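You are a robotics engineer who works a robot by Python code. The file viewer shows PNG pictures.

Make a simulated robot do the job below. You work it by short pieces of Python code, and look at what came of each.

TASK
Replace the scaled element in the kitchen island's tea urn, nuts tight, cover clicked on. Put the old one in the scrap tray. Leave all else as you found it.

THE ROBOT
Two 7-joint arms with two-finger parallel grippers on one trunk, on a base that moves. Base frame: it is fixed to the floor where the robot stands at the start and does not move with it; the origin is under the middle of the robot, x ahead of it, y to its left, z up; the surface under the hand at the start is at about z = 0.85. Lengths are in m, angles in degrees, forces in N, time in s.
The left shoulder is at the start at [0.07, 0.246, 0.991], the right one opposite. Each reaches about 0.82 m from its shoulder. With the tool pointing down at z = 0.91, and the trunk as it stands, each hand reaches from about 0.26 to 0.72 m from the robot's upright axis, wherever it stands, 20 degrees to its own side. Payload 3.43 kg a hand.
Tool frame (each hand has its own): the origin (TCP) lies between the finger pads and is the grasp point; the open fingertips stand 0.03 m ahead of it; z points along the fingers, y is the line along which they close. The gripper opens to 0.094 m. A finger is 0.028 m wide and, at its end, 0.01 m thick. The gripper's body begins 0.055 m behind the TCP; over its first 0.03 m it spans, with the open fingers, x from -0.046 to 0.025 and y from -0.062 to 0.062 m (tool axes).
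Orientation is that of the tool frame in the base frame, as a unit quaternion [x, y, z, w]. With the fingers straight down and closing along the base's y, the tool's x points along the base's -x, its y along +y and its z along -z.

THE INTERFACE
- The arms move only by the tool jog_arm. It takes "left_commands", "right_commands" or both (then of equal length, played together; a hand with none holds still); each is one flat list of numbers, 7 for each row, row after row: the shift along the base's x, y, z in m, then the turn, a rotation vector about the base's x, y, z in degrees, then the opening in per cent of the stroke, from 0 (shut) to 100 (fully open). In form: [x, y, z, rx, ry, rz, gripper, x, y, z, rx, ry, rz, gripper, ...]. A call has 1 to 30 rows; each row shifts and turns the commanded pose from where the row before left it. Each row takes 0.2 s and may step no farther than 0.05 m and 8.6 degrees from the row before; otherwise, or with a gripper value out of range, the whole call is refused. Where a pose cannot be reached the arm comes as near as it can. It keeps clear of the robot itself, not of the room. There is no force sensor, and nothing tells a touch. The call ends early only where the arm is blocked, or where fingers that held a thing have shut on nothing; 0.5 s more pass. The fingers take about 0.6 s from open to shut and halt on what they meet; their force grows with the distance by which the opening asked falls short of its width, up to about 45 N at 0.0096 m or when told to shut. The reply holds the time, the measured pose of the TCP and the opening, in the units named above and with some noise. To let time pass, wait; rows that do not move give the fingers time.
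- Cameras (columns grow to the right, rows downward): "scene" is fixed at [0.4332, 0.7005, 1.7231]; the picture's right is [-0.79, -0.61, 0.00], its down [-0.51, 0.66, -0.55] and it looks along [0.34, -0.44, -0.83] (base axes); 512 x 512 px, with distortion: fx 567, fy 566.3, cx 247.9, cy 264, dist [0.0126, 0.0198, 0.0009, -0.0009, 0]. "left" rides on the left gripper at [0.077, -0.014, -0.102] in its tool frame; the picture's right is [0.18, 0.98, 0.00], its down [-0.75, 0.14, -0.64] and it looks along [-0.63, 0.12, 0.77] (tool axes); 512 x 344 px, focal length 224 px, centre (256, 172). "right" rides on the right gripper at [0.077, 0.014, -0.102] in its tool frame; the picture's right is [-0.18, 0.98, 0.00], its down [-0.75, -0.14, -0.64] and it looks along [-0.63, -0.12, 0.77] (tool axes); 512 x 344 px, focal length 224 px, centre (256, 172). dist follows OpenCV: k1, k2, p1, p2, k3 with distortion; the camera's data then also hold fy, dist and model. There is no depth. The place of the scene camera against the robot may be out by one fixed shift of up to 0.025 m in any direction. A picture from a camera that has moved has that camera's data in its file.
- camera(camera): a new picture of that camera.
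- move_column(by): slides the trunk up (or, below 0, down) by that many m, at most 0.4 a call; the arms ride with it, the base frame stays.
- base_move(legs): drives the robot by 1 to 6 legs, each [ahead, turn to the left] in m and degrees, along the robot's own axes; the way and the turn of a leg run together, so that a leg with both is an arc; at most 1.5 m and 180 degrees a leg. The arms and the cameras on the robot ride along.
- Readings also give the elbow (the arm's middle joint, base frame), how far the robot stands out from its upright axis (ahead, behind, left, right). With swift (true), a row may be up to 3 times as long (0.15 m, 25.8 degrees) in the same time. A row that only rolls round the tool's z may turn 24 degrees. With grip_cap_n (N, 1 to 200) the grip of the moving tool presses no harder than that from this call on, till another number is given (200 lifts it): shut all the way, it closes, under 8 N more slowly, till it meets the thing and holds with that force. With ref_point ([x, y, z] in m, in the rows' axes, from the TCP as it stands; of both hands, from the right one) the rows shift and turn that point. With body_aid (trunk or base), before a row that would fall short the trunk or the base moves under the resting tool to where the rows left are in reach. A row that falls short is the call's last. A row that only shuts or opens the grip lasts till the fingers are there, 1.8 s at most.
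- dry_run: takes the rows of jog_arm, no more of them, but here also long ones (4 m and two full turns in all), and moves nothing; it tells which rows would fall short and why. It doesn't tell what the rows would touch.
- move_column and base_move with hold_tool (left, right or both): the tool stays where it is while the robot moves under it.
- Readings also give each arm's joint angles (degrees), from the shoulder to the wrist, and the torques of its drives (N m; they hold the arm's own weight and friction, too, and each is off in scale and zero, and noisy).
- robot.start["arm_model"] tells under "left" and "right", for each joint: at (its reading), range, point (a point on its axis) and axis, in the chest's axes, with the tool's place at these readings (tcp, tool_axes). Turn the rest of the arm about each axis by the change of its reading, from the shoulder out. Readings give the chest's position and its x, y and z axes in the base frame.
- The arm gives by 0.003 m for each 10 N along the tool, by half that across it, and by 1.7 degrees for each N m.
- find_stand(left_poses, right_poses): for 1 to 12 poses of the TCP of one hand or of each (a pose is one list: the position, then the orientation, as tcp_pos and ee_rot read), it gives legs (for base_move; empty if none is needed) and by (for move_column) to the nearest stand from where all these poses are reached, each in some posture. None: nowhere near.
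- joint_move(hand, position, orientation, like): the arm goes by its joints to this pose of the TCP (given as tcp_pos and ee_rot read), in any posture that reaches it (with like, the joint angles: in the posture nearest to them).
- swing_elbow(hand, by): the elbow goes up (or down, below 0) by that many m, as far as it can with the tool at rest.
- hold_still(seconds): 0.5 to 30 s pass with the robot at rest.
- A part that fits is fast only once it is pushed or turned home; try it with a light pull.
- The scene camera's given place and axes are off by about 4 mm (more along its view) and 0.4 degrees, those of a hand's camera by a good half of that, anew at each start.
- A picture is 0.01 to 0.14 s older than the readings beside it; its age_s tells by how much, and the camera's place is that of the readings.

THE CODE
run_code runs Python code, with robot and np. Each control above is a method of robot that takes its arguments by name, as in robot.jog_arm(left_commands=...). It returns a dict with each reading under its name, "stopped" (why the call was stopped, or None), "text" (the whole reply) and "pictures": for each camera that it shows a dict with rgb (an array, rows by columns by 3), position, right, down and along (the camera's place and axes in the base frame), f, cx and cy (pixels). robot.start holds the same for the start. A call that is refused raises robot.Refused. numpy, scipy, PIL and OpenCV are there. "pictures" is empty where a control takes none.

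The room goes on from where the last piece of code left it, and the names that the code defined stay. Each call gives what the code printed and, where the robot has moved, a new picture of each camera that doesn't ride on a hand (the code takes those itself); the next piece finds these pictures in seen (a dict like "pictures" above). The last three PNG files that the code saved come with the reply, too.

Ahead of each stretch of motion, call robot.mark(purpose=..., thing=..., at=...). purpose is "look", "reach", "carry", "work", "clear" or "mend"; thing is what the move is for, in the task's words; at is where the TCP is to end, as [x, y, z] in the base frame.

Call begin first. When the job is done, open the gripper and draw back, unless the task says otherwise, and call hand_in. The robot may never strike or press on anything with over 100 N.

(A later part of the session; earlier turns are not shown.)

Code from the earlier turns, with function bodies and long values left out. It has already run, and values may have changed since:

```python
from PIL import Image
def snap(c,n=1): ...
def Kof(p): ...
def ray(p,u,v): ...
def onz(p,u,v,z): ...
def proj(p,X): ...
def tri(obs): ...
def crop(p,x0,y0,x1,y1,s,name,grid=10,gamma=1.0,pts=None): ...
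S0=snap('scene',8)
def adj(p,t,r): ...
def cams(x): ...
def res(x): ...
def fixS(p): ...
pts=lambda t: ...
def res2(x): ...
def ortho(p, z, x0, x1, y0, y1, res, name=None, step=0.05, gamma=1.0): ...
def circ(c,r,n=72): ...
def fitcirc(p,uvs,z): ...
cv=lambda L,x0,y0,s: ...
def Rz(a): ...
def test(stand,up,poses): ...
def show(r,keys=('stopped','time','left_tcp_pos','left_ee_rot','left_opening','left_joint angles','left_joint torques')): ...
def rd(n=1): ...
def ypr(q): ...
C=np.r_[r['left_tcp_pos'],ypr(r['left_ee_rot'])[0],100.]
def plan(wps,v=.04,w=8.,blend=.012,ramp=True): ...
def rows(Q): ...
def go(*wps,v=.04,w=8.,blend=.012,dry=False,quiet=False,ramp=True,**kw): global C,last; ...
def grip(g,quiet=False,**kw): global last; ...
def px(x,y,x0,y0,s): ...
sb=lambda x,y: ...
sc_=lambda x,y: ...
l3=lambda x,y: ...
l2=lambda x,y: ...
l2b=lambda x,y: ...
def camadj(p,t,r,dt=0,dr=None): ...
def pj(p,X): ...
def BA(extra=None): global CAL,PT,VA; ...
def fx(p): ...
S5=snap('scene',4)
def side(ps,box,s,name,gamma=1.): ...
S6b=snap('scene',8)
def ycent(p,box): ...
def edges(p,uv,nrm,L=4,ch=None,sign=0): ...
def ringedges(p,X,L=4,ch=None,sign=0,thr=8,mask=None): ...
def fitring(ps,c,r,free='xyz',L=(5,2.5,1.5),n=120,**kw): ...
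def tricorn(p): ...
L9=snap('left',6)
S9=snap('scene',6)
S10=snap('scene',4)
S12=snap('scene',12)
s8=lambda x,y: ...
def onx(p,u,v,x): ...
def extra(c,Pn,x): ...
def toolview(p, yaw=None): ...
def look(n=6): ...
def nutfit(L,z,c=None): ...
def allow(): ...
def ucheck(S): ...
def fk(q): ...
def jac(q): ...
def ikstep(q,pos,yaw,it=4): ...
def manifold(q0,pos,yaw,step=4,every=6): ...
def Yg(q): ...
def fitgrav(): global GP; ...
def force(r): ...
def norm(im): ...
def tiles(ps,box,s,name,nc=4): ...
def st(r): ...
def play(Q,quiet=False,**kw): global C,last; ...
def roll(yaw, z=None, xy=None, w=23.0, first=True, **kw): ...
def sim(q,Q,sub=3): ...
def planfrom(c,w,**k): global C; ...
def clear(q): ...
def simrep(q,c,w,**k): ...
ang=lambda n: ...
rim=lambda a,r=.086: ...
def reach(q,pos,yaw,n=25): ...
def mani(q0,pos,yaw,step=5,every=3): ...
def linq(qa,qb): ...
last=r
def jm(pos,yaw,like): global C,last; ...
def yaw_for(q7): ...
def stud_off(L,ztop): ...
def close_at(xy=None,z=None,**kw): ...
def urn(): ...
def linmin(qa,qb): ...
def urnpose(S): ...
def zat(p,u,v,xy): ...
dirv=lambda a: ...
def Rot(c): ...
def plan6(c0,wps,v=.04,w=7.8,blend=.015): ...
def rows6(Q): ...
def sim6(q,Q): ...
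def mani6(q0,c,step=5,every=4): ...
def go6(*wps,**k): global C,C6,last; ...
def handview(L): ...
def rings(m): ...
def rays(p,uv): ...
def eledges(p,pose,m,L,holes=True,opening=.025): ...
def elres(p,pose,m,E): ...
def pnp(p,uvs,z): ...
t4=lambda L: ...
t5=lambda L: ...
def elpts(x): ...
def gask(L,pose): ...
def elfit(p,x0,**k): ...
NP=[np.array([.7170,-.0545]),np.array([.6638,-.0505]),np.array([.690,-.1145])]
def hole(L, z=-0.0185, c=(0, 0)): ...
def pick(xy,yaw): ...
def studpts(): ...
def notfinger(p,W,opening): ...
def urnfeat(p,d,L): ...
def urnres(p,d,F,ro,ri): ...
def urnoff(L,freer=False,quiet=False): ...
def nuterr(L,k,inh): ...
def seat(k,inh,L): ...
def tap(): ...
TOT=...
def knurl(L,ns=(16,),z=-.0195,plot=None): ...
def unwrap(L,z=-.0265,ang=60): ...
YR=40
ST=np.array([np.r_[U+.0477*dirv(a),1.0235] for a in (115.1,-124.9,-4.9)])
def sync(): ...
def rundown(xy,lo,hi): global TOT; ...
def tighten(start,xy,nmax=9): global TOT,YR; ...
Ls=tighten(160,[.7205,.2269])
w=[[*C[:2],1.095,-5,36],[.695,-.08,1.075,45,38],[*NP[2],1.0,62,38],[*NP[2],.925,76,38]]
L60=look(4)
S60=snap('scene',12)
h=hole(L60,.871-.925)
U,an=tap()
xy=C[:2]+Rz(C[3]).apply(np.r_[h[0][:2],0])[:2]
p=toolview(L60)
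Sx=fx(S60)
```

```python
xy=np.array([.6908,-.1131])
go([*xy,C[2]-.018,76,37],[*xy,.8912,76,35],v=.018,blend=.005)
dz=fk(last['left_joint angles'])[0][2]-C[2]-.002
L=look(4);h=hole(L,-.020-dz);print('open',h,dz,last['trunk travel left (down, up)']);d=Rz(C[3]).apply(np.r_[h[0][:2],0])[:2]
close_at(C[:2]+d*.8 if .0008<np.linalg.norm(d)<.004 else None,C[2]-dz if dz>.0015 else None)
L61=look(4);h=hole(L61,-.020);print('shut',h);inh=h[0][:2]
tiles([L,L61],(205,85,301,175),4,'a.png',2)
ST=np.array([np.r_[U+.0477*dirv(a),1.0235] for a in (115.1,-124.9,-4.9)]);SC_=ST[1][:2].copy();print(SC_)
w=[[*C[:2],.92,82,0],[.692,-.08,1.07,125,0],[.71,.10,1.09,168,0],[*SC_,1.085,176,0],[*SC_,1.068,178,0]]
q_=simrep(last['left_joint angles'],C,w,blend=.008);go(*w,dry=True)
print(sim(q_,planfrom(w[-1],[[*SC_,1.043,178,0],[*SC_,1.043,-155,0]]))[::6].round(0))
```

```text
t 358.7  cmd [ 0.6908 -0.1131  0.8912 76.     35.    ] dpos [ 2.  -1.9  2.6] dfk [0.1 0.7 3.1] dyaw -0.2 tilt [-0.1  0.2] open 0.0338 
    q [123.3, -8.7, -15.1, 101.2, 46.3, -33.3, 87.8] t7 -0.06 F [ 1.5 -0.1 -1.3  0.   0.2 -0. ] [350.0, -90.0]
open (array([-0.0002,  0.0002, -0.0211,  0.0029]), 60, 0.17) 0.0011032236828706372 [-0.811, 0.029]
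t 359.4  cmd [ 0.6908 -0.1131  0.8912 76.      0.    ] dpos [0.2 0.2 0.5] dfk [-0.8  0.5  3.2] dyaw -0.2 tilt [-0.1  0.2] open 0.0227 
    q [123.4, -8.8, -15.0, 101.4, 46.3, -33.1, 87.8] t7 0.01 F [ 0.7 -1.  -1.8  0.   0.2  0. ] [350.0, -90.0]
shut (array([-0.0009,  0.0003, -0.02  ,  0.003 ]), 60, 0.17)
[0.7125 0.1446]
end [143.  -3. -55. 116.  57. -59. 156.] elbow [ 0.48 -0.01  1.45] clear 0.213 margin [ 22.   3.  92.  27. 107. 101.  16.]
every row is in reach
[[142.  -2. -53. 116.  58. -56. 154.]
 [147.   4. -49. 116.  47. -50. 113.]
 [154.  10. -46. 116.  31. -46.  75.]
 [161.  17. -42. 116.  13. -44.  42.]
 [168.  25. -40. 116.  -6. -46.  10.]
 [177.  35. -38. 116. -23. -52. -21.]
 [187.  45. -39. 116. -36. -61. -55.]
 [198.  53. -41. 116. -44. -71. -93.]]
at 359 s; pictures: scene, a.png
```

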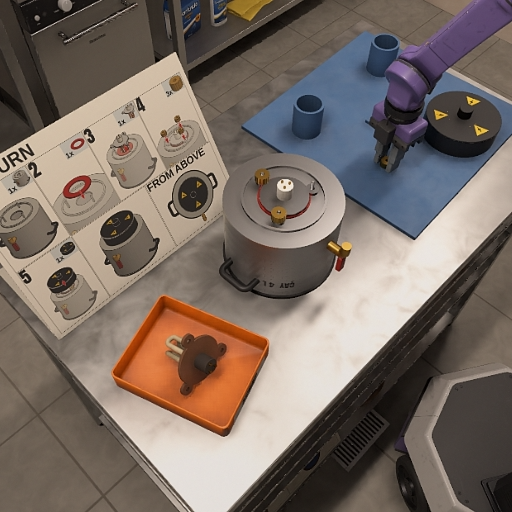

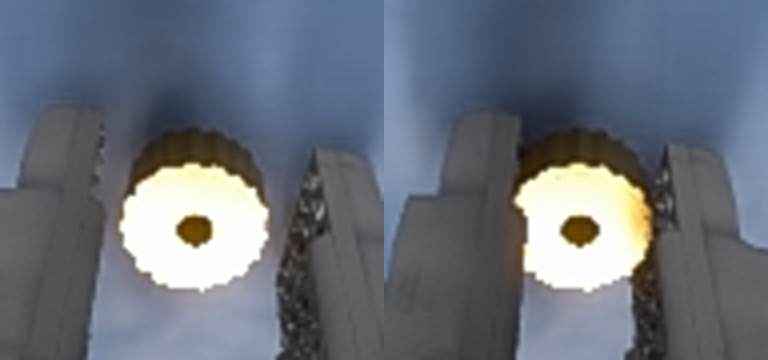

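```python
inh=np.array([-.0004,.0003])
def seat(k,inh,L,dz=0):
    e=nuterr(L,k,inh);go([*(C[:2]+.6*e),1.0602+dz,C[3],0],v=.005)
    L=look(4);e=nuterr(L,k,inh);out=[L]
    if np.linalg.norm(e)>.0016:
        go([*(C[:2]+.7*e),1.0596+dz,C[3],0]);L=look(4);e=nuterr(L,k,inh);out=[L]
    xy=C[:2]+.7*e
    r=go([*xy,1.058+dz,C[3],0],[*xy,1.052+dz,C[3],0],v=.0028,blend=0,ramp=False);L=look(4);e=nuterr(L,k,inh);out.append(L)
    if force(r)[2]>-4:
        r=go([*xy,1.0432+dz,C[3],0],v=.004,ramp=False);L=look(4);nuterr(L,k,inh);out.append(L)
    urn();return out
robot.mark(purpose='carry',thing='third nut',at=[*SC_,1.044])
go(*w,blend=.008);print(last['left_elbow'])
L62=look(5);urn();e=nuterr(L62,1,inh)
p=toolview(L62);crop(p,150,50,360,205,5,'b.png',20,.8,pj(p,studpts()+urnoff(L62,quiet=True)))
if np.linalg.norm(e)<.004:
    Ls=seat(1,inh,L62,.001);tiles(Ls,(205,85,301,175),5,'a.png',3)
```

```text
t 363.0  cmd [  0.7125   0.1446   1.068  178.       0.    ] dpos [ 1.5 -1.6  1.1] dfk [0.7 1.1 1.2] dyaw -0.1 tilt [-0.   0.2] open 0.0227 
    q [146.3, -0.7, -52.4, 116.1, 51.4, -56.4, 158.8] t7 -0.05 F [ 1.4 -0.  -0.6  0.   0.2 -0. ] [360.0, -20.0]
[0.483, 0.0092, 1.4622]
   urn [0.7398 0.1836] (100, 0.15)
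urn offset mm [-0.1 -0.3 -0.4] dz prior -0.3 [0, 42, 65] 0.14
   stud-nut mm [-0.5  0. ]
urn offset mm [-0.1 -0.3 -0.4] dz prior -0.3 [0, 42, 65] 0.14
   stud-nut mm [-0.5  0. ]
t 363.9  cmd [  0.7122   0.1446   1.0612 178.       0.    ] dpos [-1.4 -0.2  1.8] dfk [-0.9  1.   2. ] dyaw -0.2 tilt [0.1 0.2] open 0.0227 
    q [145.9, -0.3, -52.0, 116.5, 51.5, -55.4, 158.1] t7 -0.05 F [ 0.4  0.  -0.4 -0.1 -0.  -0. ] [360.0, -20.0]
urn offset mm [ 0.2 -1.  -1. ] dz prior -1.0 [0, 40, 59] 0.1
   stud-nut mm [ 0.1 -0.7]
t 365.1  cmd [  0.7123   0.1441   1.053  178.       0.    ] dpos [-1.8 -0.5  0.3] dfk [-1.5  0.7  1.2] dyaw -0.1 tilt [-0.   0.2] open 0.0227 
    q [145.2, 0.4, -51.3, 116.8, 51.8, -53.7, 157.1] t7 -0.01 F [ 0.4 -0.   0.  -0.   0.2  0. ] [360.0, -20.0]
urn offset mm [ 1.  -0.7 -0.6] dz prior 0.1 [0, 37, 59] 0.13
   stud-nut mm [0.9 0.1]
t 366.1  cmd [  0.7123   0.1441   1.0442 178.       0.    ] dpos [-0.2 -1.1  0.9] dfk [-0.9  0.3  2. ] dyaw -0.2 tilt [0.1 0.1] open 0.0228 
    q [144.4, 1.3, -50.7, 116.6, 52.0, -52.6, 156.4] t7 -0.03 F [-0.2 -0.1  1.5  0.  -0.1  0. ] [360.0, -20.0]
urn offset mm [ 0.4 -0.8 -1.1] dz prior -0.5 [0, 36, 60] 0.1
   stud-nut mm [ 0.2 -0.1]
   urn [0.7398 0.1835] (104, 0.15)
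at 366 s; pictures: scene, b.png, a.png
```

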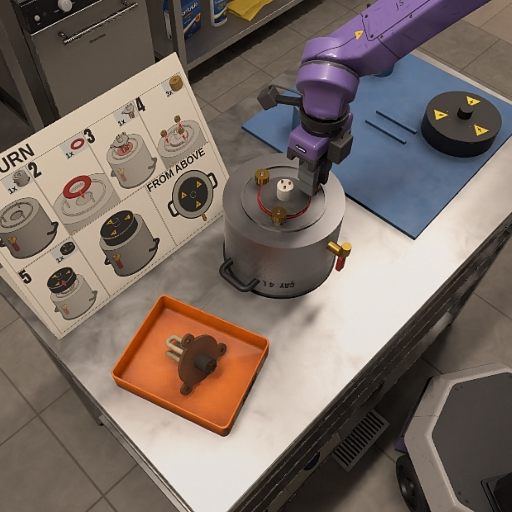

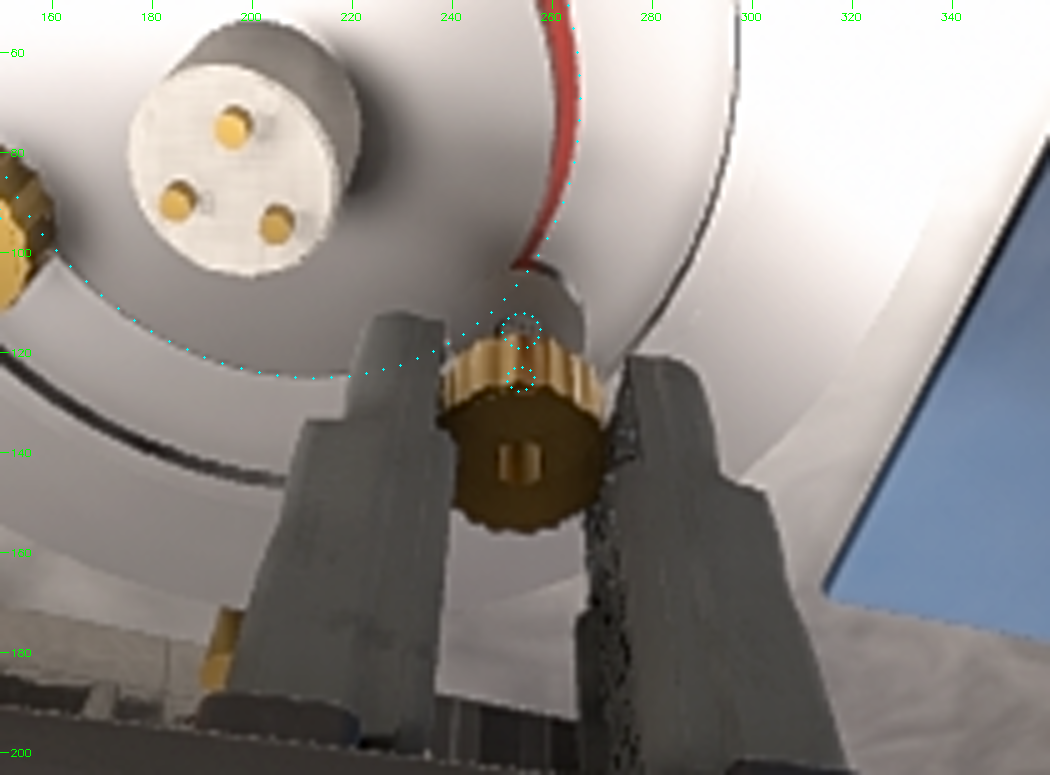

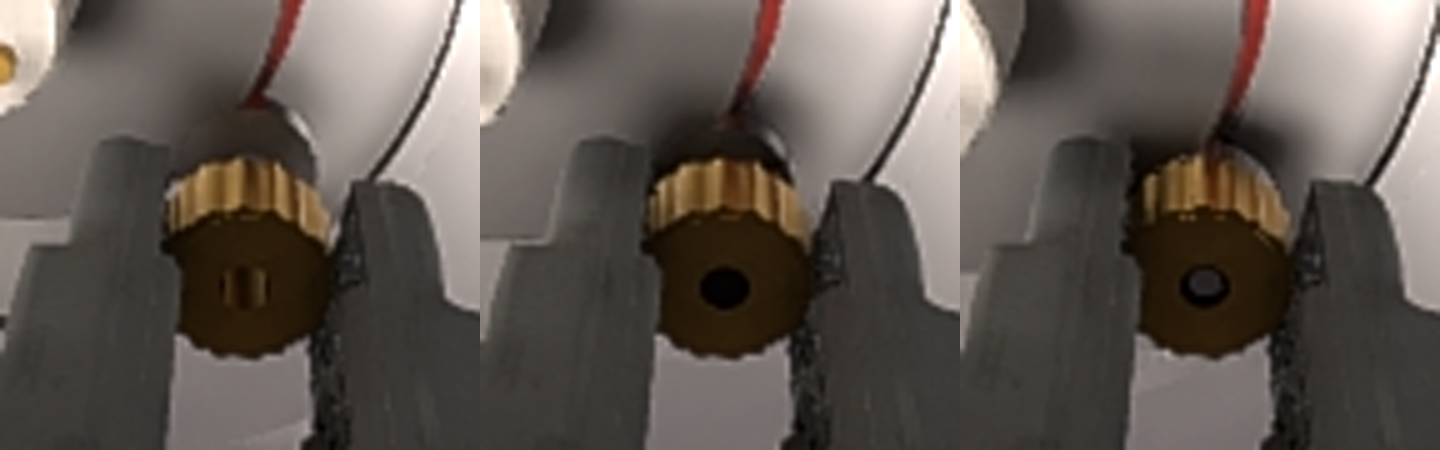

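```python
robot.mark(purpose='work',thing='third nut',at=[*C[:2],1.0395])
Ls=rundown([.7126,.1443],-155,188)
tiles(Ls,(225,105,281,165),7,'a.png',4)
```

```text
urn [0.7397 0.1835] (106, 0.15)
t 369.9  cmd [   0.7126    0.1443    1.0412 -155.        0.    ] dpos [-0.2 -0.1  2.7] dfk [-0.5  0.4  2.9] dyaw -0.0 tilt [ 0.1 -0. ] open 0.0227 
    q [165.5, 22.5, -40.5, 116.4, 0.7, -44.8, -140.7] t7 -0.06 F [ 0.1 -0.  -3.2 -0.  -0.  -0. ] [40.0, -350.0]
333.0
   urn [0.7397 0.1836] (106, 0.14)
t 374.3  cmd [  0.7126   0.1443   1.0425 188.      34.    ] dpos [-0.6  0.  -0.5] dfk [-1.1  0.5  1.5] dyaw -0.1 tilt [ 0.2 -0.1] open 0.0316 
    q [127.8, -9.4, -61.5, 116.5, 79.7, -68.5, 156.8] t7 -0.01 F [ 0.9  0.8 -0.4 -0.1  0.1  0. ] [360.0, -10.0]
t 378.7  cmd [   0.7126    0.1443    1.0413 -155.        0.    ] dpos [-0.6 -0.5  0.2] dfk [-0.7  0.2  1.5] dyaw -0.2 tilt [0.2 0.3] open 0.0217 
    q [164.0, 21.1, -40.7, 116.5, 3.3, -44.2, -143.1] t7 -0.07 F [ 0.2 -0.2  0.7 -0.  -0.1 -0. ] [40.0, -350.0]
676.0
   urn [0.7397 0.1835] (106, 0.13)
t 383.1  cmd [  0.7126   0.1443   1.0417 188.      34.    ] dpos [-0.6 -0.3 -0.2] dfk [-1.1  0.7  1.6] dyaw 0.0 tilt [ 0.2 -0.1] open 0.0319 
    q [127.5, -9.5, -61.6, 116.5, 80.0, -68.6, 156.6] t7 -0.01 F [-0.1 -0.4  0.1  0.1 -0.   0. ] [360.0, -10.0]
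t 387.5  cmd [   0.7126    0.1443    1.0405 -155.        0.    ] dpos [-0.2 -1.3 -0.8] dfk [-0.4 -0.6  0.9] dyaw -0.2 tilt [0.1 0.3] open 0.0226 
    q [162.3, 19.6, -41.1, 116.5, 7.1, -43.6, -146.3] t7 -0.05 F [ 1.  -1.9  1.2  0.   0.  -0. ] [40.0, -350.0]
1019.0
   urn [0.7397 0.1835] (105, 0.14)
t 392.1  cmd [  0.7126   0.1443   1.0409 188.      34.    ] dpos [ 0.1 -1.3  0.6] dfk [-0.7  0.   1.4] dyaw -0.2 tilt [ 0.2 -0. ] open 0.0316 
    q [127.1, -9.6, -61.6, 116.3, 80.2, -68.8, 156.8] t7 0.03 F [ 0.6  0.8 -0.6 -0.1  0.2  0.1] [360.0, -10.0]
t 396.5  cmd [   0.7126    0.1443    1.0398 -155.        0.    ] dpos [ 0.1 -0.5 -0.6] dfk [-0.4  0.1  1.1] dyaw -0.2 tilt [0.1 0.3] open 0.0218 
    q [160.7, 18.0, -41.7, 116.5, 10.9, -43.4, -149.4] t7 -0.05 F [ 0.1 -0.1  0.6 -0.1 -0.  -0. ] [40.0, -350.0]
1362.0
   urn [0.7397 0.1834] (107, 0.12)
at 397 s; pictures: scene, a.png
```

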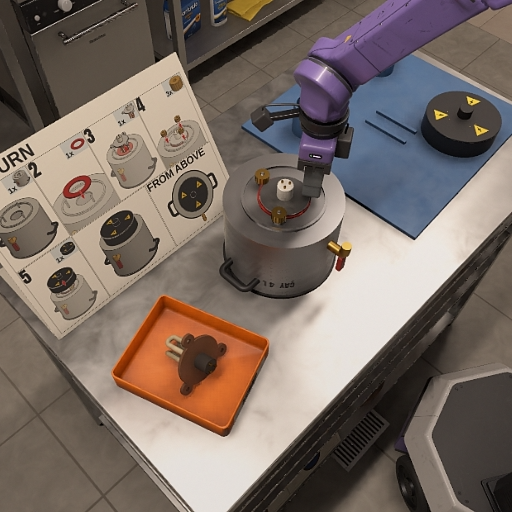

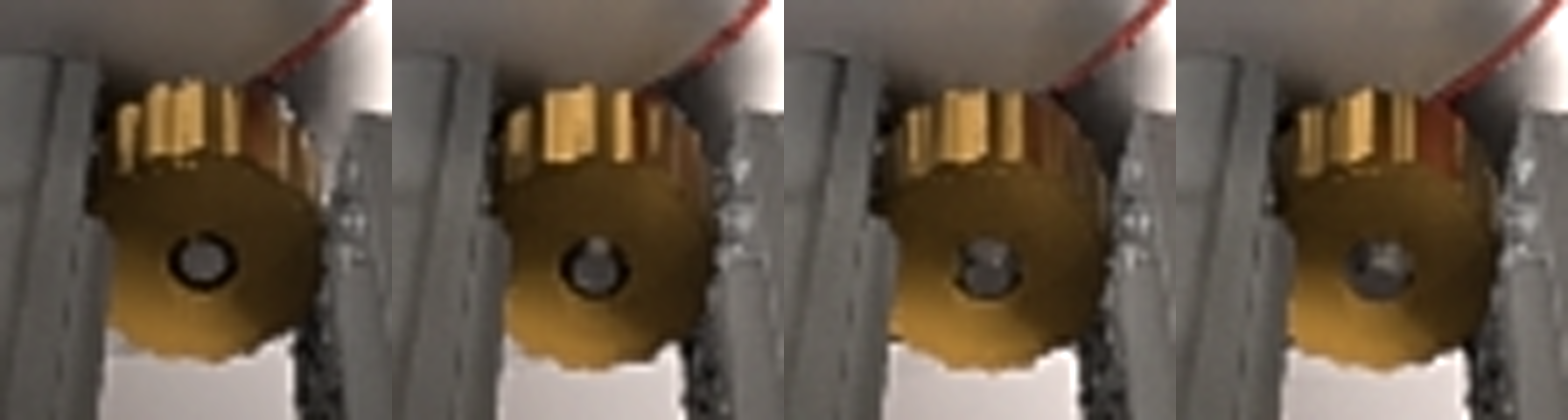

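```python
grip(34,quiet=True);roll(130,z=1.0398,xy=[.7127,.1443]);u0,a0=tap();grip(0)
a=C.copy();Q=[a]+[np.r_[a[:3],a[3]-d,0] for d in np.cumsum([10,20,20,16,10,7,6,6,5,5,5,5])]
r=play(Q);TOT+=115;print(TOT);u,an=tap();Ls=[look(3)];hard=int(r['left_joint torques'][6]<-.25)
for k in range(7):
    if abs(an-a0)>1.5 or hard>=4:break
    r=go([*C[:3],C[3]-18,0],w=4.51,ramp=False);TOT+=18;print(TOT);u,an=tap();Ls.append(look(3))
    if hard or r['left_joint torques'][6]<-.25: hard+=1
YR=C[3]+22;Image.fromarray(np.concatenate([unwrap(L) for L in Ls],0)).save('a.png')
tiles(Ls[-4:],(225,105,281,165),7,'b.png',4)
```

```text
t 400.5  cmd [  0.7127   0.1443   1.0398 130.      34.    ] dpos [ 0.3 -0.2  0.1] dfk [-1.1  0.9  1.7] dyaw 0.0 tilt [0.2 0.1] open 0.0317 
    q [129.2, -8.4, -60.1, 116.5, 77.3, -66.2, 99.1] t7 0.01 F [ 0.9  0.2 -0.4 -0.1  0.1  0. ] [320.0, -70.0]
   urn [0.7397 0.1834] angle -6.78
t 401.1  cmd [  0.7127   0.1443   1.0398 130.       0.    ] dpos [ 0.6 -0.2  0.1] dfk [-0.9  0.7  2.2] dyaw 0.0 tilt [0.2 0.2] open 0.0221 
    q [129.3, -8.4, -60.1, 116.5, 77.3, -66.2, 99.2] t7 -0.01 F [-0.1 -0.1 -0.3  0.1  0.   0. ] [320.0, -70.0]
t 404.6  cmd [ 0.7127  0.1443  1.0398 15.      0.    ] dpos [ 0.5 -0.6 -0.2] dfk [-1.2  0.   1.9] dyaw 0.6 tilt [-0.3  0. ] open 0.0222 
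    q [138.0, -3.1, -54.2, 116.9, 64.0, -56.9, -11.9] t7 -0.28 F [-1.5 -1.4  4.   0.2  0.  -0.2] [210.0, -190.0]
1477.0
   urn [0.7397 0.1834] angle -6.74
t 405.9  cmd [ 0.7127  0.1443  1.0398 -3.      0.    ] dpos [ 0.2 -0.6  0.2] dfk [-1.4 -0.4  2.1] dyaw 0.1 tilt [-0.   0.1] open 0.0225 
    q [139.7, -1.9, -53.0, 116.8, 60.6, -55.4, -28.8] t7 -0.19 F [ 1.  -2.4  3.   0.  -0.  -0.2] [190.0, -200.0]
1495.0
   urn [0.7397 0.1833] angle -6.78
t 407.2  cmd [  0.7127   0.1443   1.0398 -21.       0.    ] dpos [-0.8 -0.7  0.4] dfk [-0.9  0.4  1.7] dyaw 1.3 tilt [ 0. -0.] open 0.0221 
    q [141.5, -0.2, -51.9, 116.6, 57.1, -53.8, -44.2] t7 -0.5 F [ 1.7 -1.   1.2  0.1  0.  -0.5] [170.0, -220.0]
1513.0
   urn [0.7397 0.1834] angle -6.76
t 408.5  cmd [  0.7127   0.1443   1.0398 -39.       0.    ] dpos [-0.5 -1.   0.5] dfk [-0.7  0.2  2.4] dyaw 0.5 tilt [-0.1  0.1] open 0.023 
    q [143.9, 1.6, -50.5, 116.6, 52.5, -51.8, -60.8] t7 -0.12 F [-1.2 -0.3  2.2  0.1  0.2 -0.1] [150.0, -240.0]
1531.0
   urn [0.7397 0.1833] angle -6.82
at 409 s; pictures: scene, a.png, b.png
```

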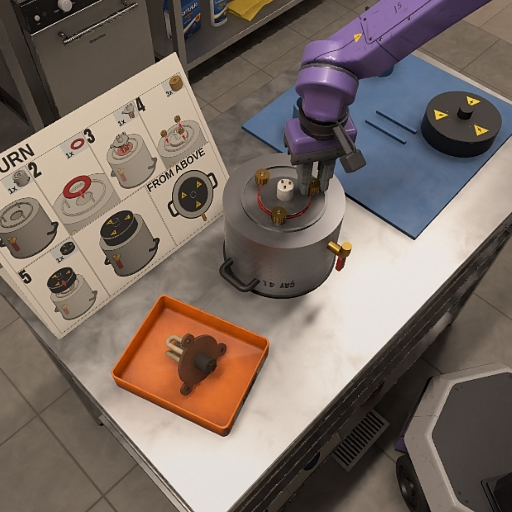

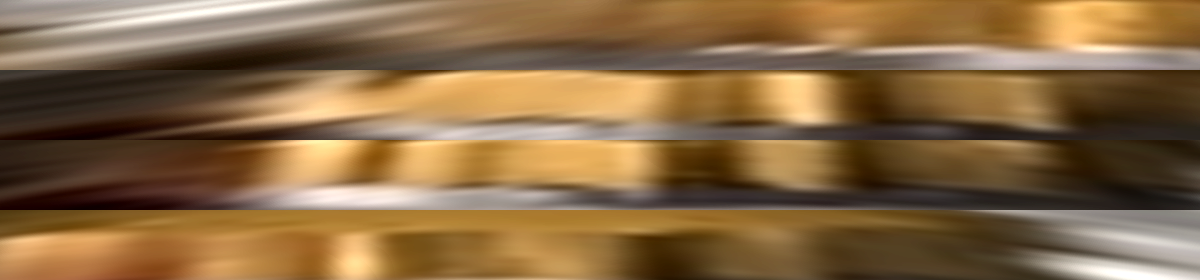

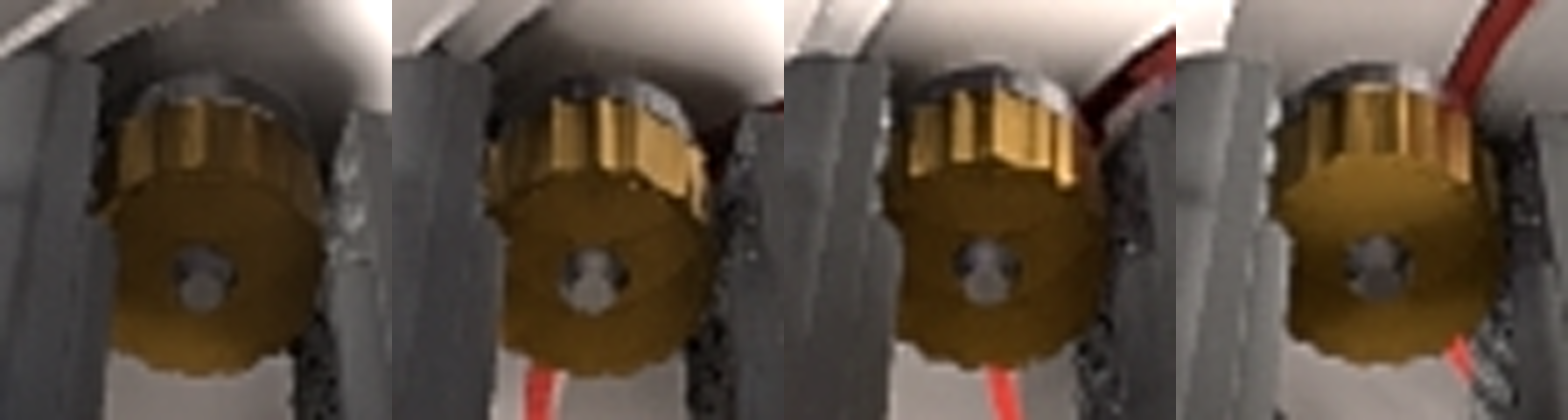

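```python
robot.mark(purpose='clear',thing='third nut',at=[*C[:2],1.09])
grip(38)
CV=np.array([.6208,-.2903])
w=[[*C[:2],1.09,-39,38],[.69,.03,1.09,-37,45],[*(CV+[.004,.015]),1.02,-30,50],[*CV,.975,-30,50]]
go(*w,dry=True)
robot.mark(purpose='reach',thing='tea urn cover',at=[*CV,.934])
go(*w,blend=.01);print(last['left_elbow'])
L63=look(4);S63=snap('scene',12);U,an=tap()
def coverfit(L,z):
    p=handview(L);a=fitring([p],[0,0,z],.075,L=(7,4,2,1.5));b=fitring([p],a[0][:3]+[0,0,.0175],.014,'xy',L=(3,2,1.5));print('cover in hand',(a[0][:3]*1e3).round(1),a[1:],'knob',(b[0][:2]*1e3).round(1));return a[0][:3]
coverfit(L9,-.032);h=coverfit(L63,.901-.975)
p=handview(L63);crop(p,130,0,380,200,4,'a.png',20,.8,pj(p,circ(h,.075)))
side([S12,S63],(245,160,325,235),9,'b.png',.9)
```

```text
t 409.8  cmd [  0.7127   0.1443   1.0398 -39.      38.    ] dpos [-1.1 -0.6  0.5] dfk [-0.8  0.9  2.1] dyaw -0.4 tilt [ 0. -0.] open 0.0359 
    q [144.0, 1.8, -50.5, 116.6, 52.3, -51.7, -61.4] t7 -0.06 F [-0.   0.3  0.  -0.1 -0.  -0. ] [150.0, -240.0]
every row is in reach
t 413.4  cmd [  0.6208  -0.2903   0.975  -30.      50.    ] dpos [ 0.5 -0.2 -1.1] dfk [-0.8  0.7  1.6] dyaw -0.0 tilt [-0.3  0.1] open 0.0456 
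    q [130.9, -12.0, 9.4, 87.7, 13.5, -49.1, 36.5] t7 -0.06 F [ 0.5  0.4  0.2 -0.1  0.  -0. ] [260.0, -40.0]
[0.4726, -0.0956, 1.392]
   urn [0.7397 0.1833] angle -6.80
cover in hand [ -1.9   0.3 -32. ] (89, 0.12) knob [-0.7  0.5]
cover in hand [ -1.5  -0.6 -71.1] (89, 0.14) knob [-0.3 -0.1]
at 413 s; pictures: scene, a.png, b.png
```

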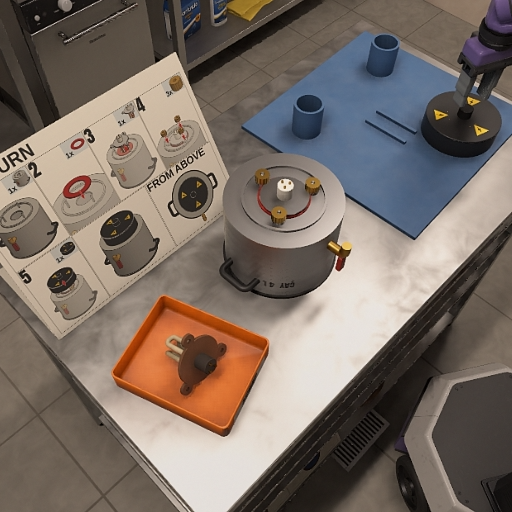

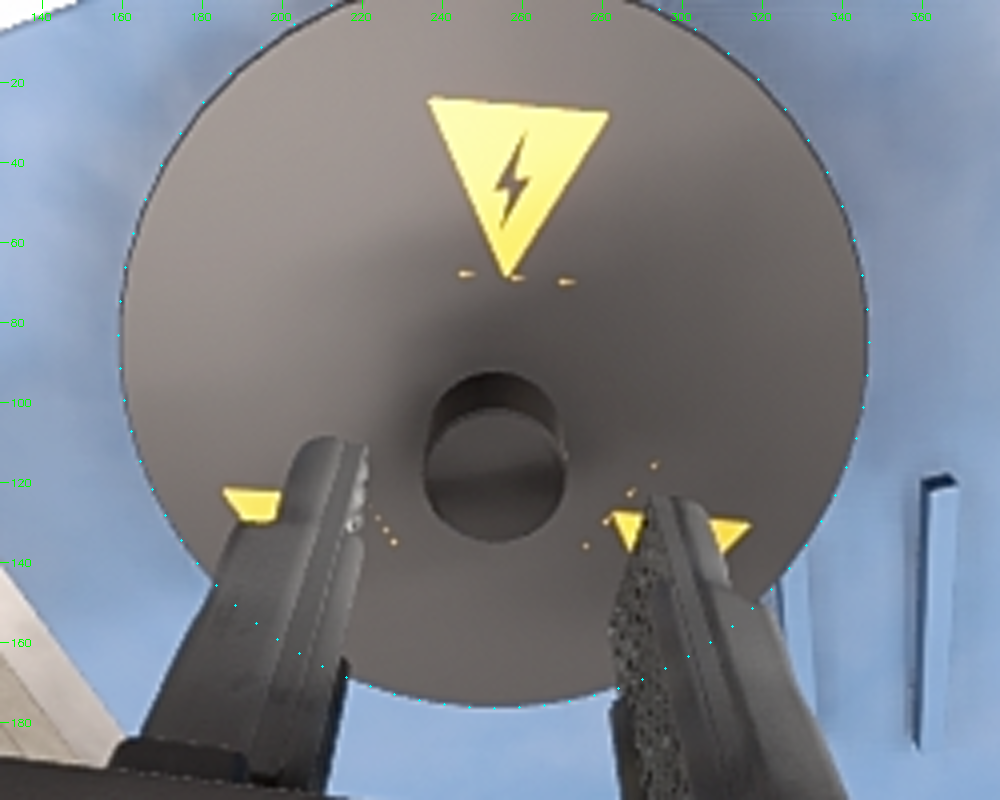

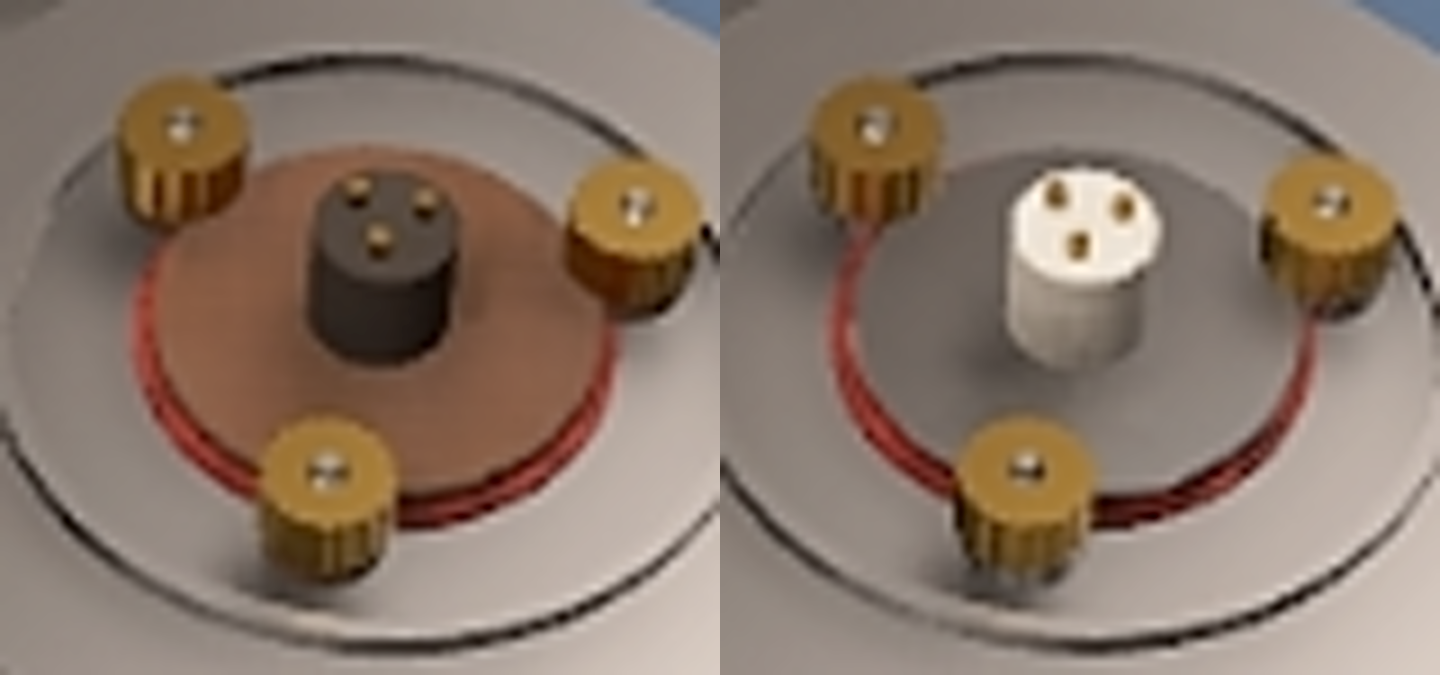

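```python
xy=CV+[-.0005,-.0002]
go([*xy,.957,-30,48],[*xy,.9355,-30,42],v=.02,blend=.005)
L64=look(4);coverfit(L64,-.032)
grip(0);L65=look(6);hc=coverfit(L65,-.032)
side([L9,L65],(130,0,390,210),3,'a.png',.7)
simrep(last['left_joint angles'],C,[[*xy,.97,-30,0],[.66,-.15,1.12,-20,0],[.73,.12,1.145,-11,0],[*U,1.135,-10,0]])
w=[[*xy,.97,-30,0],[.645,-.22,1.1,-24,0],[.69,-.07,1.165,-16,0]]
q_=simrep(last['left_joint angles'],C,w)
for q in mani([146,4,-61,107,53,-68,-25],[*U,1.165],-10)[-14::2]: print(q.round(0),linq(q_,q))
```

```text
t 414.5  cmd [  0.6203  -0.2905   0.9355 -30.      42.    ] dpos [ 0.4 -0.5  2.4] dfk [-0.3  0.7  3.7] dyaw -0.1 tilt [-0.3  0.1] open 0.0397 
    q [125.5, -12.8, 8.3, 85.8, 12.4, -45.0, 35.1] t7 -0.04 F [ 0.7 -0.3 -1.7  0.1  0.  -0. ] [260.0, -40.0]
cover in hand [ -1.5  -0.2 -34.2] (95, 0.16) knob [-0.   0.3]
t 415.1  cmd [  0.6203  -0.2905   0.9355 -30.       0.    ] dpos [ 0.3 -0.5  2. ] dfk [-0.6  1.1  3.3] dyaw -0.1 tilt [-0.3  0.1] open 0.027 
    q [125.5, -12.8, 8.3, 85.9, 12.4, -44.9, 35.1] t7 -0.01 F [ 0.8 -0.3  0.3  0.1  0.2  0. ] [260.0, -40.0]
cover in hand [ -1.4   0.  -33.8] (95, 0.16) knob [-0.   0.6]
end [177.  24. -43. 106.  -0. -67.  11.] elbow [0.44 0.19 1.49] clear 0.259 margin [ -7.  11. 104.  30. 149.  97. 136.]
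end [168.   7. -10. 108.  13. -69.  34.] elbow [0.43 0.08 1.51] clear 0.260 margin [  2.  11. 137.  36. 147.  95. 134.]
[  86.   -4. -113.  104.  150. -150.   -9.] dev 0.12 minz 1.065 tilt 35
[  94.   -7. -107.  104.  131. -134.  -21.] dev 0.11 minz 1.071 tilt 30
[ 106.   -9.  -97.  104.  112. -118.  -28.] dev 0.10 minz 1.081 tilt 25
[ 119.  -10.  -86.  104.   93. -102.  -32.] dev 0.08 minz 1.095 tilt 19
[134.  -7. -75. 104.  75. -88. -30.] dev 0.05 minz 1.113 tilt 13
[148.  -2. -64. 104.  55. -78. -24.] dev 0.03 minz 1.133 tilt 7
[158.   4. -56. 104.  38. -72. -15.] dev 0.02 minz 1.150 tilt 3
at 415 s; pictures: scene, a.png
```

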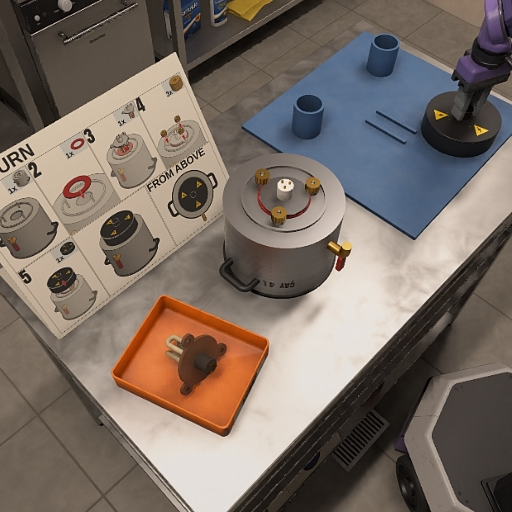

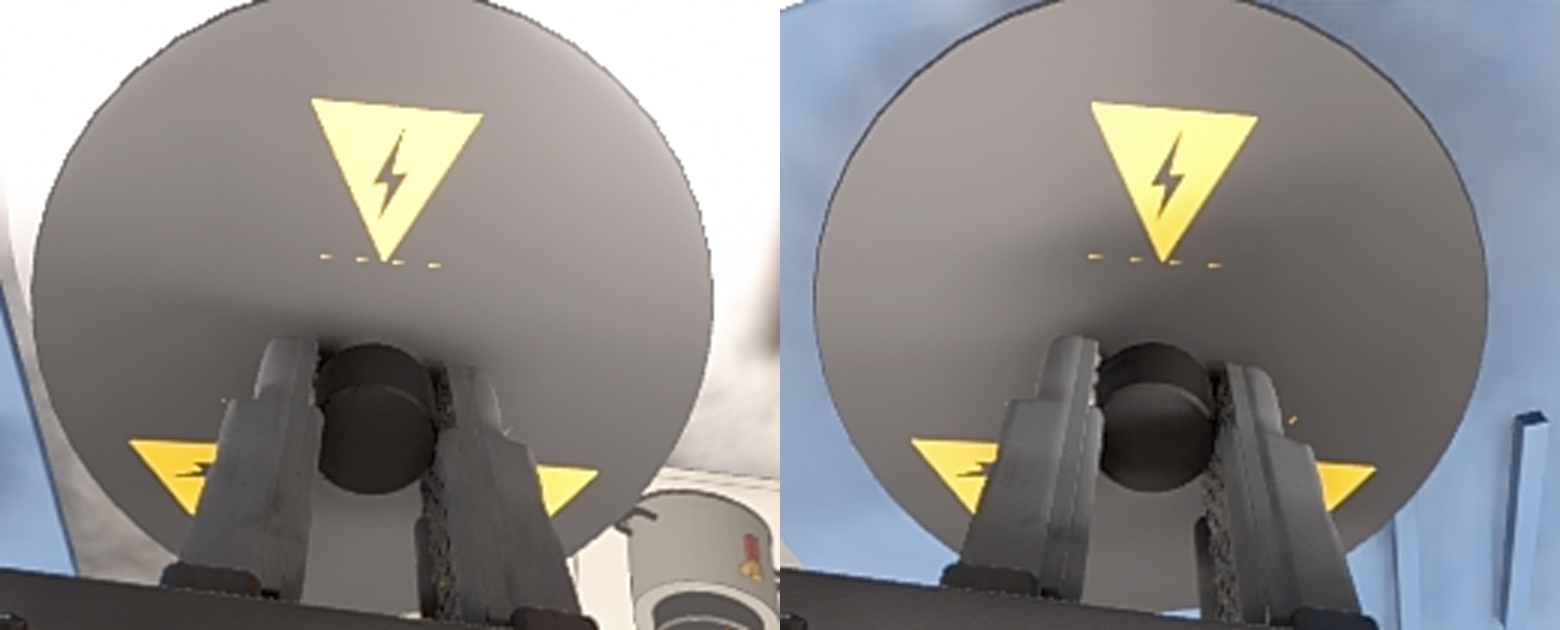

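```python
TC_=U+[.0003,-.0005]
robot.mark(purpose='carry',thing='tea urn cover',at=[*TC_,1.0775])
w=[[*xy,.97,-30,0],[.645,-.22,1.1,-24,0],[.69,-.085,1.158,-16,0]]
go(*w,blend=.02)
qb=reach([157,3,-57,104,40,-72,-16],[*TC_,1.16],-10);print(qb.round(0),linq(np.array(last['left_joint angles']),qb))
if linmin(last['left_joint angles'],qb)>1.138:
    jm([*TC_,1.16],-10,qb)
    go([*TC_,1.0925,-10,0],v=.02)
L66=look(6);S66=snap('scene',12);coverfit(L66,-.033);tap()
def covs(S,zt,Uc):
    p=fx(S);u=fitring([p],[*Uc,1.0],.1,'xy',L=(3,2,1.5),mask=lambda e:e[:,1]>190)[0][:2]
    a=fitring([p],[*Uc,zt],.075,'xy',L=(3,2,1.5),mask=lambda e:(e[:,1]>165)|(np.abs(e[:,0]-290)>30));b=fitring([p],[*Uc,zt-.0445],.075,'xy',L=(3,2,1.5),mask=lambda e:e[:,1]>205-(zt-1.044)*400)
    print('urn',u,'top-urn',((a[0][:2]-u)*1e3).round(1),a[1:],'bottom-urn',((b[0][:2]-u)*1e3).round(1),b[1:]);return b[0][:2]-u
U0=np.array([.736,.1812])
for S,z in ((S0,1.044),(S5,1.044),(S6b,1.044),(S9,1.048),(S10,1.059)):covs(S,z,U0)
covs(S66,1.059,U)
side([S10,S66],(215,120,355,255),6,'a.png',.6)
```

```text
t 417.7  cmd [  0.69   -0.085   1.158 -16.      0.   ] dpos [ 1.1  0.6 -2.3] dfk [ 0.6  1.4 -0.7] dyaw -0.1 tilt [-0.1 -0.4] open 0.027 
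    q [165.4, 6.6, -8.7, 107.2, 13.8, -67.2, 33.7] t7 -0.05 F [ 0.5  0.8  0.9 -0.1  0.  -0. ] [270.0, -120.0]
[156.   4. -57. 104.  40. -72. -16.] dev 0.02 minz 1.141 tilt 3
t 419.6  cmd [  0.74     0.1828   1.16   -10.       0.    ] dpos [ 2.  -0.7 -1.6] dfk [-0.1  1.5  1. ] dyaw 0.0 tilt [ 0.  -0.1] open 0.027 
    q [156.4, 3.6, -57.1, 104.4, 40.3, -71.7, -16.7] t7 -0.05 F [-0.5 -0.1  2.   0.1 -0.1 -0. ] None
t 421.2  cmd [  0.74     0.1828   1.0925 -10.       0.    ] dpos [ 1.1 -2.   0.8] dfk [-0.  -0.6  1.4] dyaw 0.0 tilt [ 0.  -0.1] open 0.027 
    q [151.9, 8.3, -53.7, 107.8, 39.1, -59.6, -22.2] t7 0.0 F [-0.6 -0.2  2.6  0.  -0.1  0. ] [170.0, -210.0]
cover in hand [ -1.3   0.1 -33.9] (93, 0.16) knob [0.1 0.6]
   urn [0.7396 0.1831] angle -6.89
urn [0.7363 0.1823] top-urn [-0.2  1. ] (93, 0.35) bottom-urn [-0.3  0.4] (53, 0.1)
urn [0.736  0.1808] top-urn [-0.3  0.5] (89, 0.24) bottom-urn [-0.5 -0.6] (52, 0.13)
urn [0.736  0.1808] top-urn [0.5 0. ] (92, 0.22) bottom-urn [ 0.1 -1. ] (52, 0.13)
urn [0.736  0.1808] top-urn [0.3 0.6] (90, 0.25) bottom-urn [ 0.  -0.3] (52, 0.11)
urn [0.736  0.1808] top-urn [0.  1.3] (88, 0.27) bottom-urn [-0.9  1.6] (53, 0.31)
urn [0.7396 0.1831] top-urn [0.3 0.2] (90, 0.21) bottom-urn [-1.   1.2] (53, 0.41)
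at 421 s; pictures: scene, a.png
```

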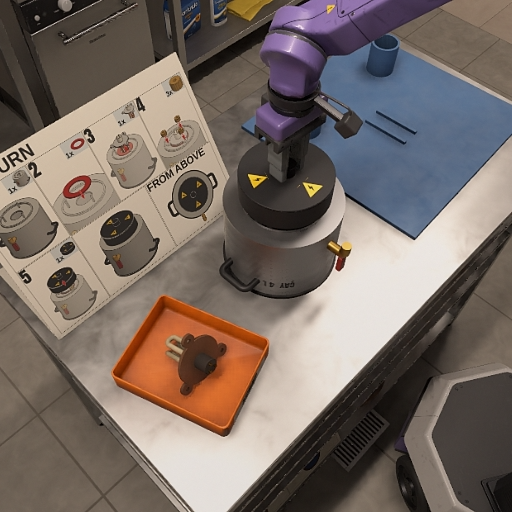

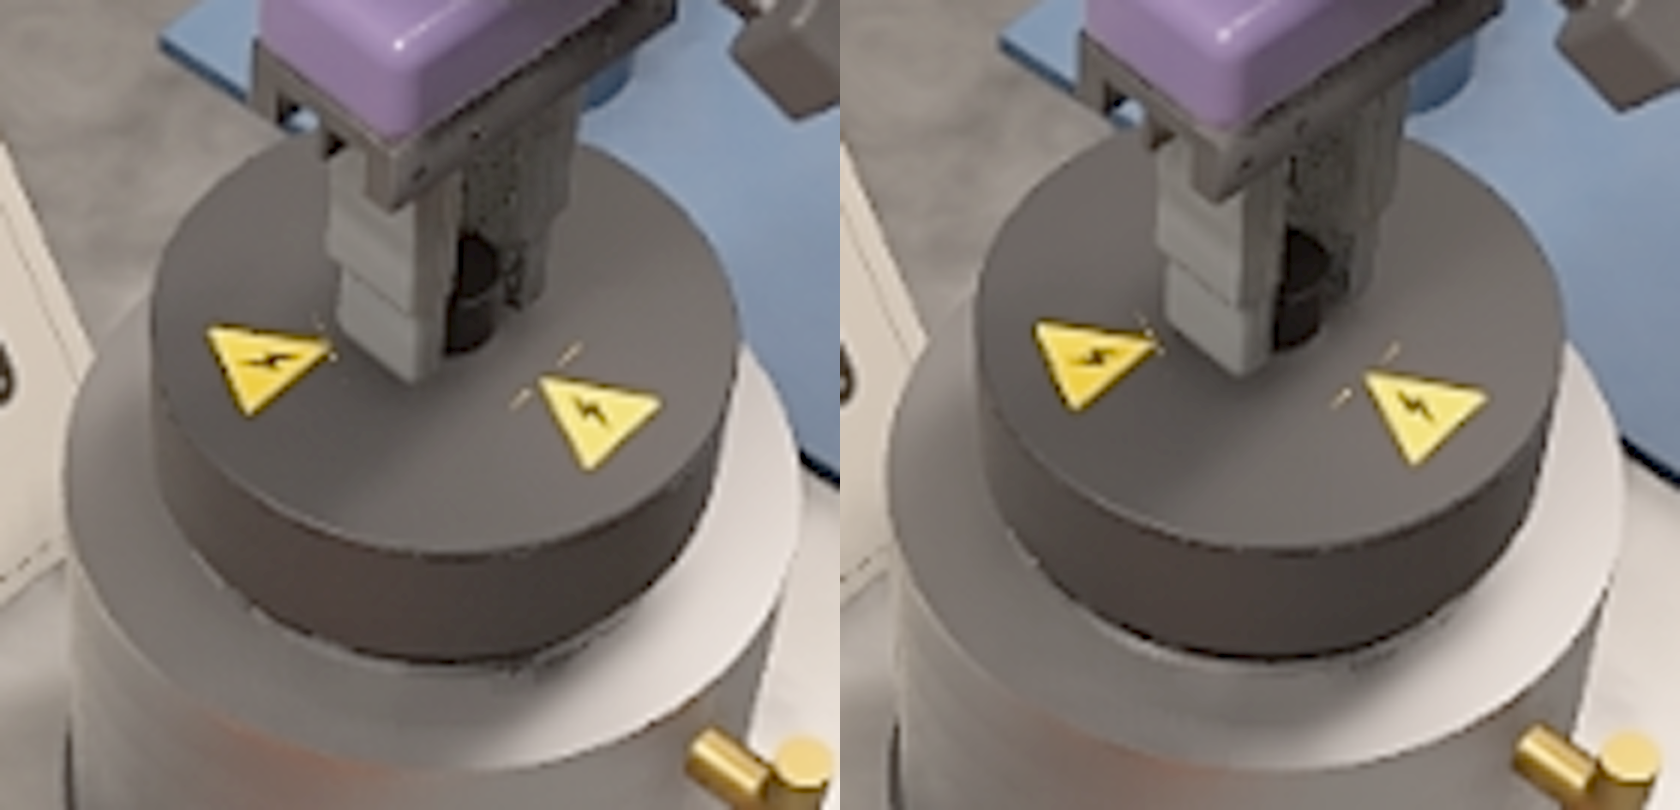

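```python
def ztop(): return (last['left_tcp_pos'][2]+fk(last['left_joint angles'])[0][2]-.0018)/2-.0335
xy=C[:2]+[-.0004,.0008]
go([*xy,1.0850,-10,0],v=.004)
S=snap('scene',8);e=covs(S,ztop(),U);print(ztop())
p=fx(S);u=fitring([p],[*U,1.0],.1,'xy',L=(3,2,1.5),mask=lambda e:e[:,1]>190)[0][:2]
t=fitring([p],[*U,ztop()],.075,'xy',L=(3,2,1.5),mask=lambda e:(e[:,1]>165)|(np.abs(e[:,0]-290)>30))[0][:2]-u-[-.0002,.001]
xy=xy-.7*t
go([*xy,1.0835,-10,0],[*xy,1.0765,-10,0],v=.003,blend=0,ramp=False)
L67=look(4);S67=snap('scene',12);coverfit(L67,-.033);print(ztop());covs(S67,1.044,U);tap()
side([S0,S67],(215,130,355,255),6,'a.png',.6)
```

```text
t 422.2  cmd [  0.7396   0.1836   1.085  -10.       0.    ] dpos [ 2.3 -0.3  0.1] dfk [0.9 0.6 1.8] dyaw 0.0 tilt [ 0.  -0.1] open 0.027 
    q [151.3, 9.1, -53.5, 107.8, 38.9, -58.4, -22.9] t7 -0.09 F [ 0.5  0.   0.8  0.   0.  -0.1] [170.0, -210.0]
urn [0.7396 0.1831] top-urn [0.9 2.2] (87, 0.17) bottom-urn [0.4 1.2] (52, 0.1)
1.0515445316171734
t 423.2  cmd [  0.7388   0.1828   1.0765 -10.       0.    ] dpos [ 1.8 -0.1  2. ] dfk [0.6 1.  3.1] dyaw 0.0 tilt [-0.1 -0. ] open 0.027 
    q [151.0, 9.5, -53.1, 108.5, 38.8, -56.6, -23.7] t7 -0.03 F [-1.5  0.4 -0.9 -0.   0.  -0. ] [170.0, -210.0]
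cover in hand [ -1.3   0.1 -33.9] (94, 0.15) knob [0.1 0.6]
1.0446633939551948
urn [0.7396 0.1831] top-urn [-0.3  0.5] (89, 0.28) bottom-urn [-0.4 -0.7] (52, 0.15)
   urn [0.7396 0.1831] angle -6.90
at 423 s; pictures: scene, a.png
```

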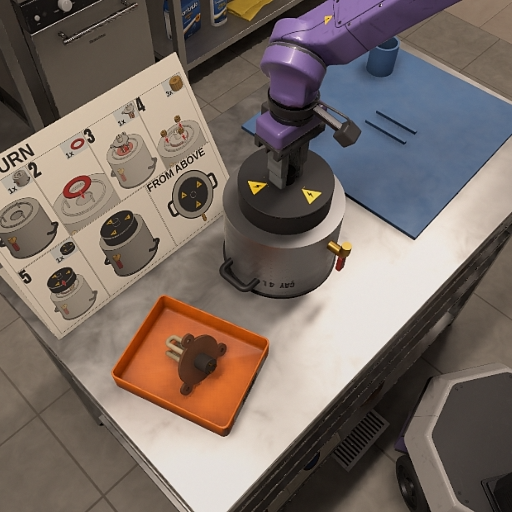

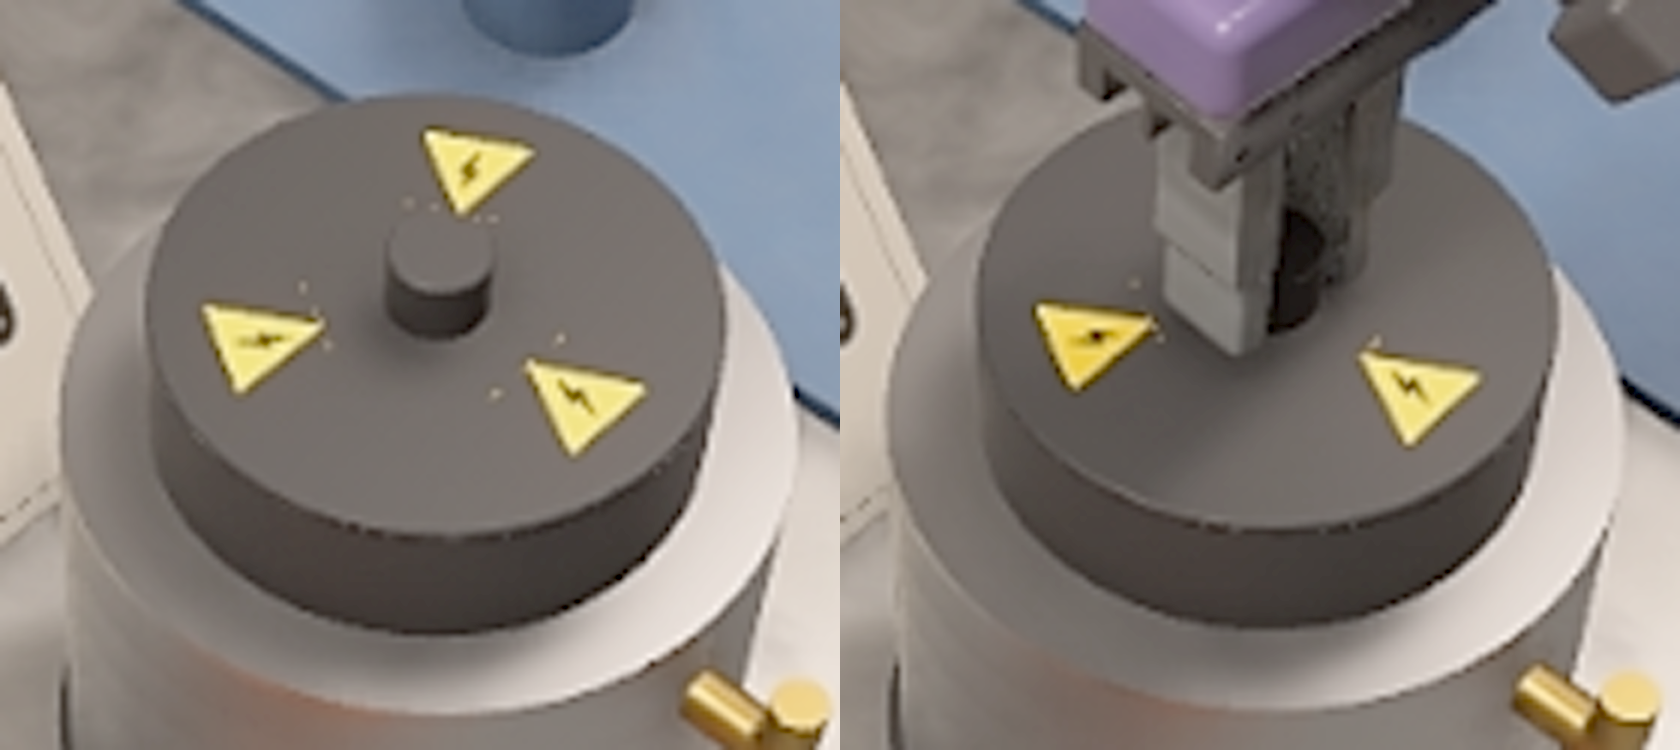

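```python
robot.mark(purpose='work',thing='tea urn cover',at=[*C[:2],1.0665])
xy=C[:2]+[.0003,.0003]
r=go([*xy,1.0705,-10,0],v=.002,ramp=False)
S=snap('scene',8);covs(S,1.044,U);coverfit(look(3),-.033)
if force(r)[2]>-30:
    r=go([*xy,1.0655,-10,0],v=.002,ramp=False)
L68=look(4);S68=snap('scene',12);coverfit(L68,-.033);print(ztop());covs(S68,1.044,U);tap()
side([S67,S68],(215,130,355,255),6,'a.png',.6)
```

```text
t 424.2  cmd [  0.7391   0.1831   1.0705 -10.       0.    ] dpos [1.1 0.7 6.9] dfk [1.8 1.8 6.8] dyaw -0.1 tilt [-0.1 -0. ] open 0.027 
    q [150.6, 10.0, -53.0, 108.0, 38.7, -56.6, -23.7] t7 -0.06 F [ -1.9  -0.5 -13.4  -0.    0.3  -0. ] [170.0, -210.0]
urn [0.7396 0.1831] top-urn [-0.2  1.7] (90, 0.22) bottom-urn [-0.3  0.6] (52, 0.09)
cover in hand [ -1.3   0.1 -33.9] (93, 0.16) knob [0.1 0.6]
t 425.2  cmd [  0.7391   0.1831   1.0655 -10.       0.    ] dpos [ 1.   0.7 11.8] dfk [ 3.1  1.6 11.6] dyaw -0.1 tilt [-0.6 -0.1] open 0.027 
    q [150.6, 10.1, -52.9, 107.9, 38.6, -56.3, -23.9] t7 -0.01 F [ -1.5  -0.9 -22.6   0.1   0.3  -0. ] [170.0, -210.0]
cover in hand [ -1.4   0.  -34. ] (93, 0.16) knob [0.1 0.7]
1.0428080042675887
urn [0.7396 0.1831] top-urn [-0.2  1.7] (90, 0.23) bottom-urn [-0.3  0.6] (52, 0.09)
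   urn [0.7396 0.1831] angle -6.79
at 425 s; pictures: scene, a.png
```

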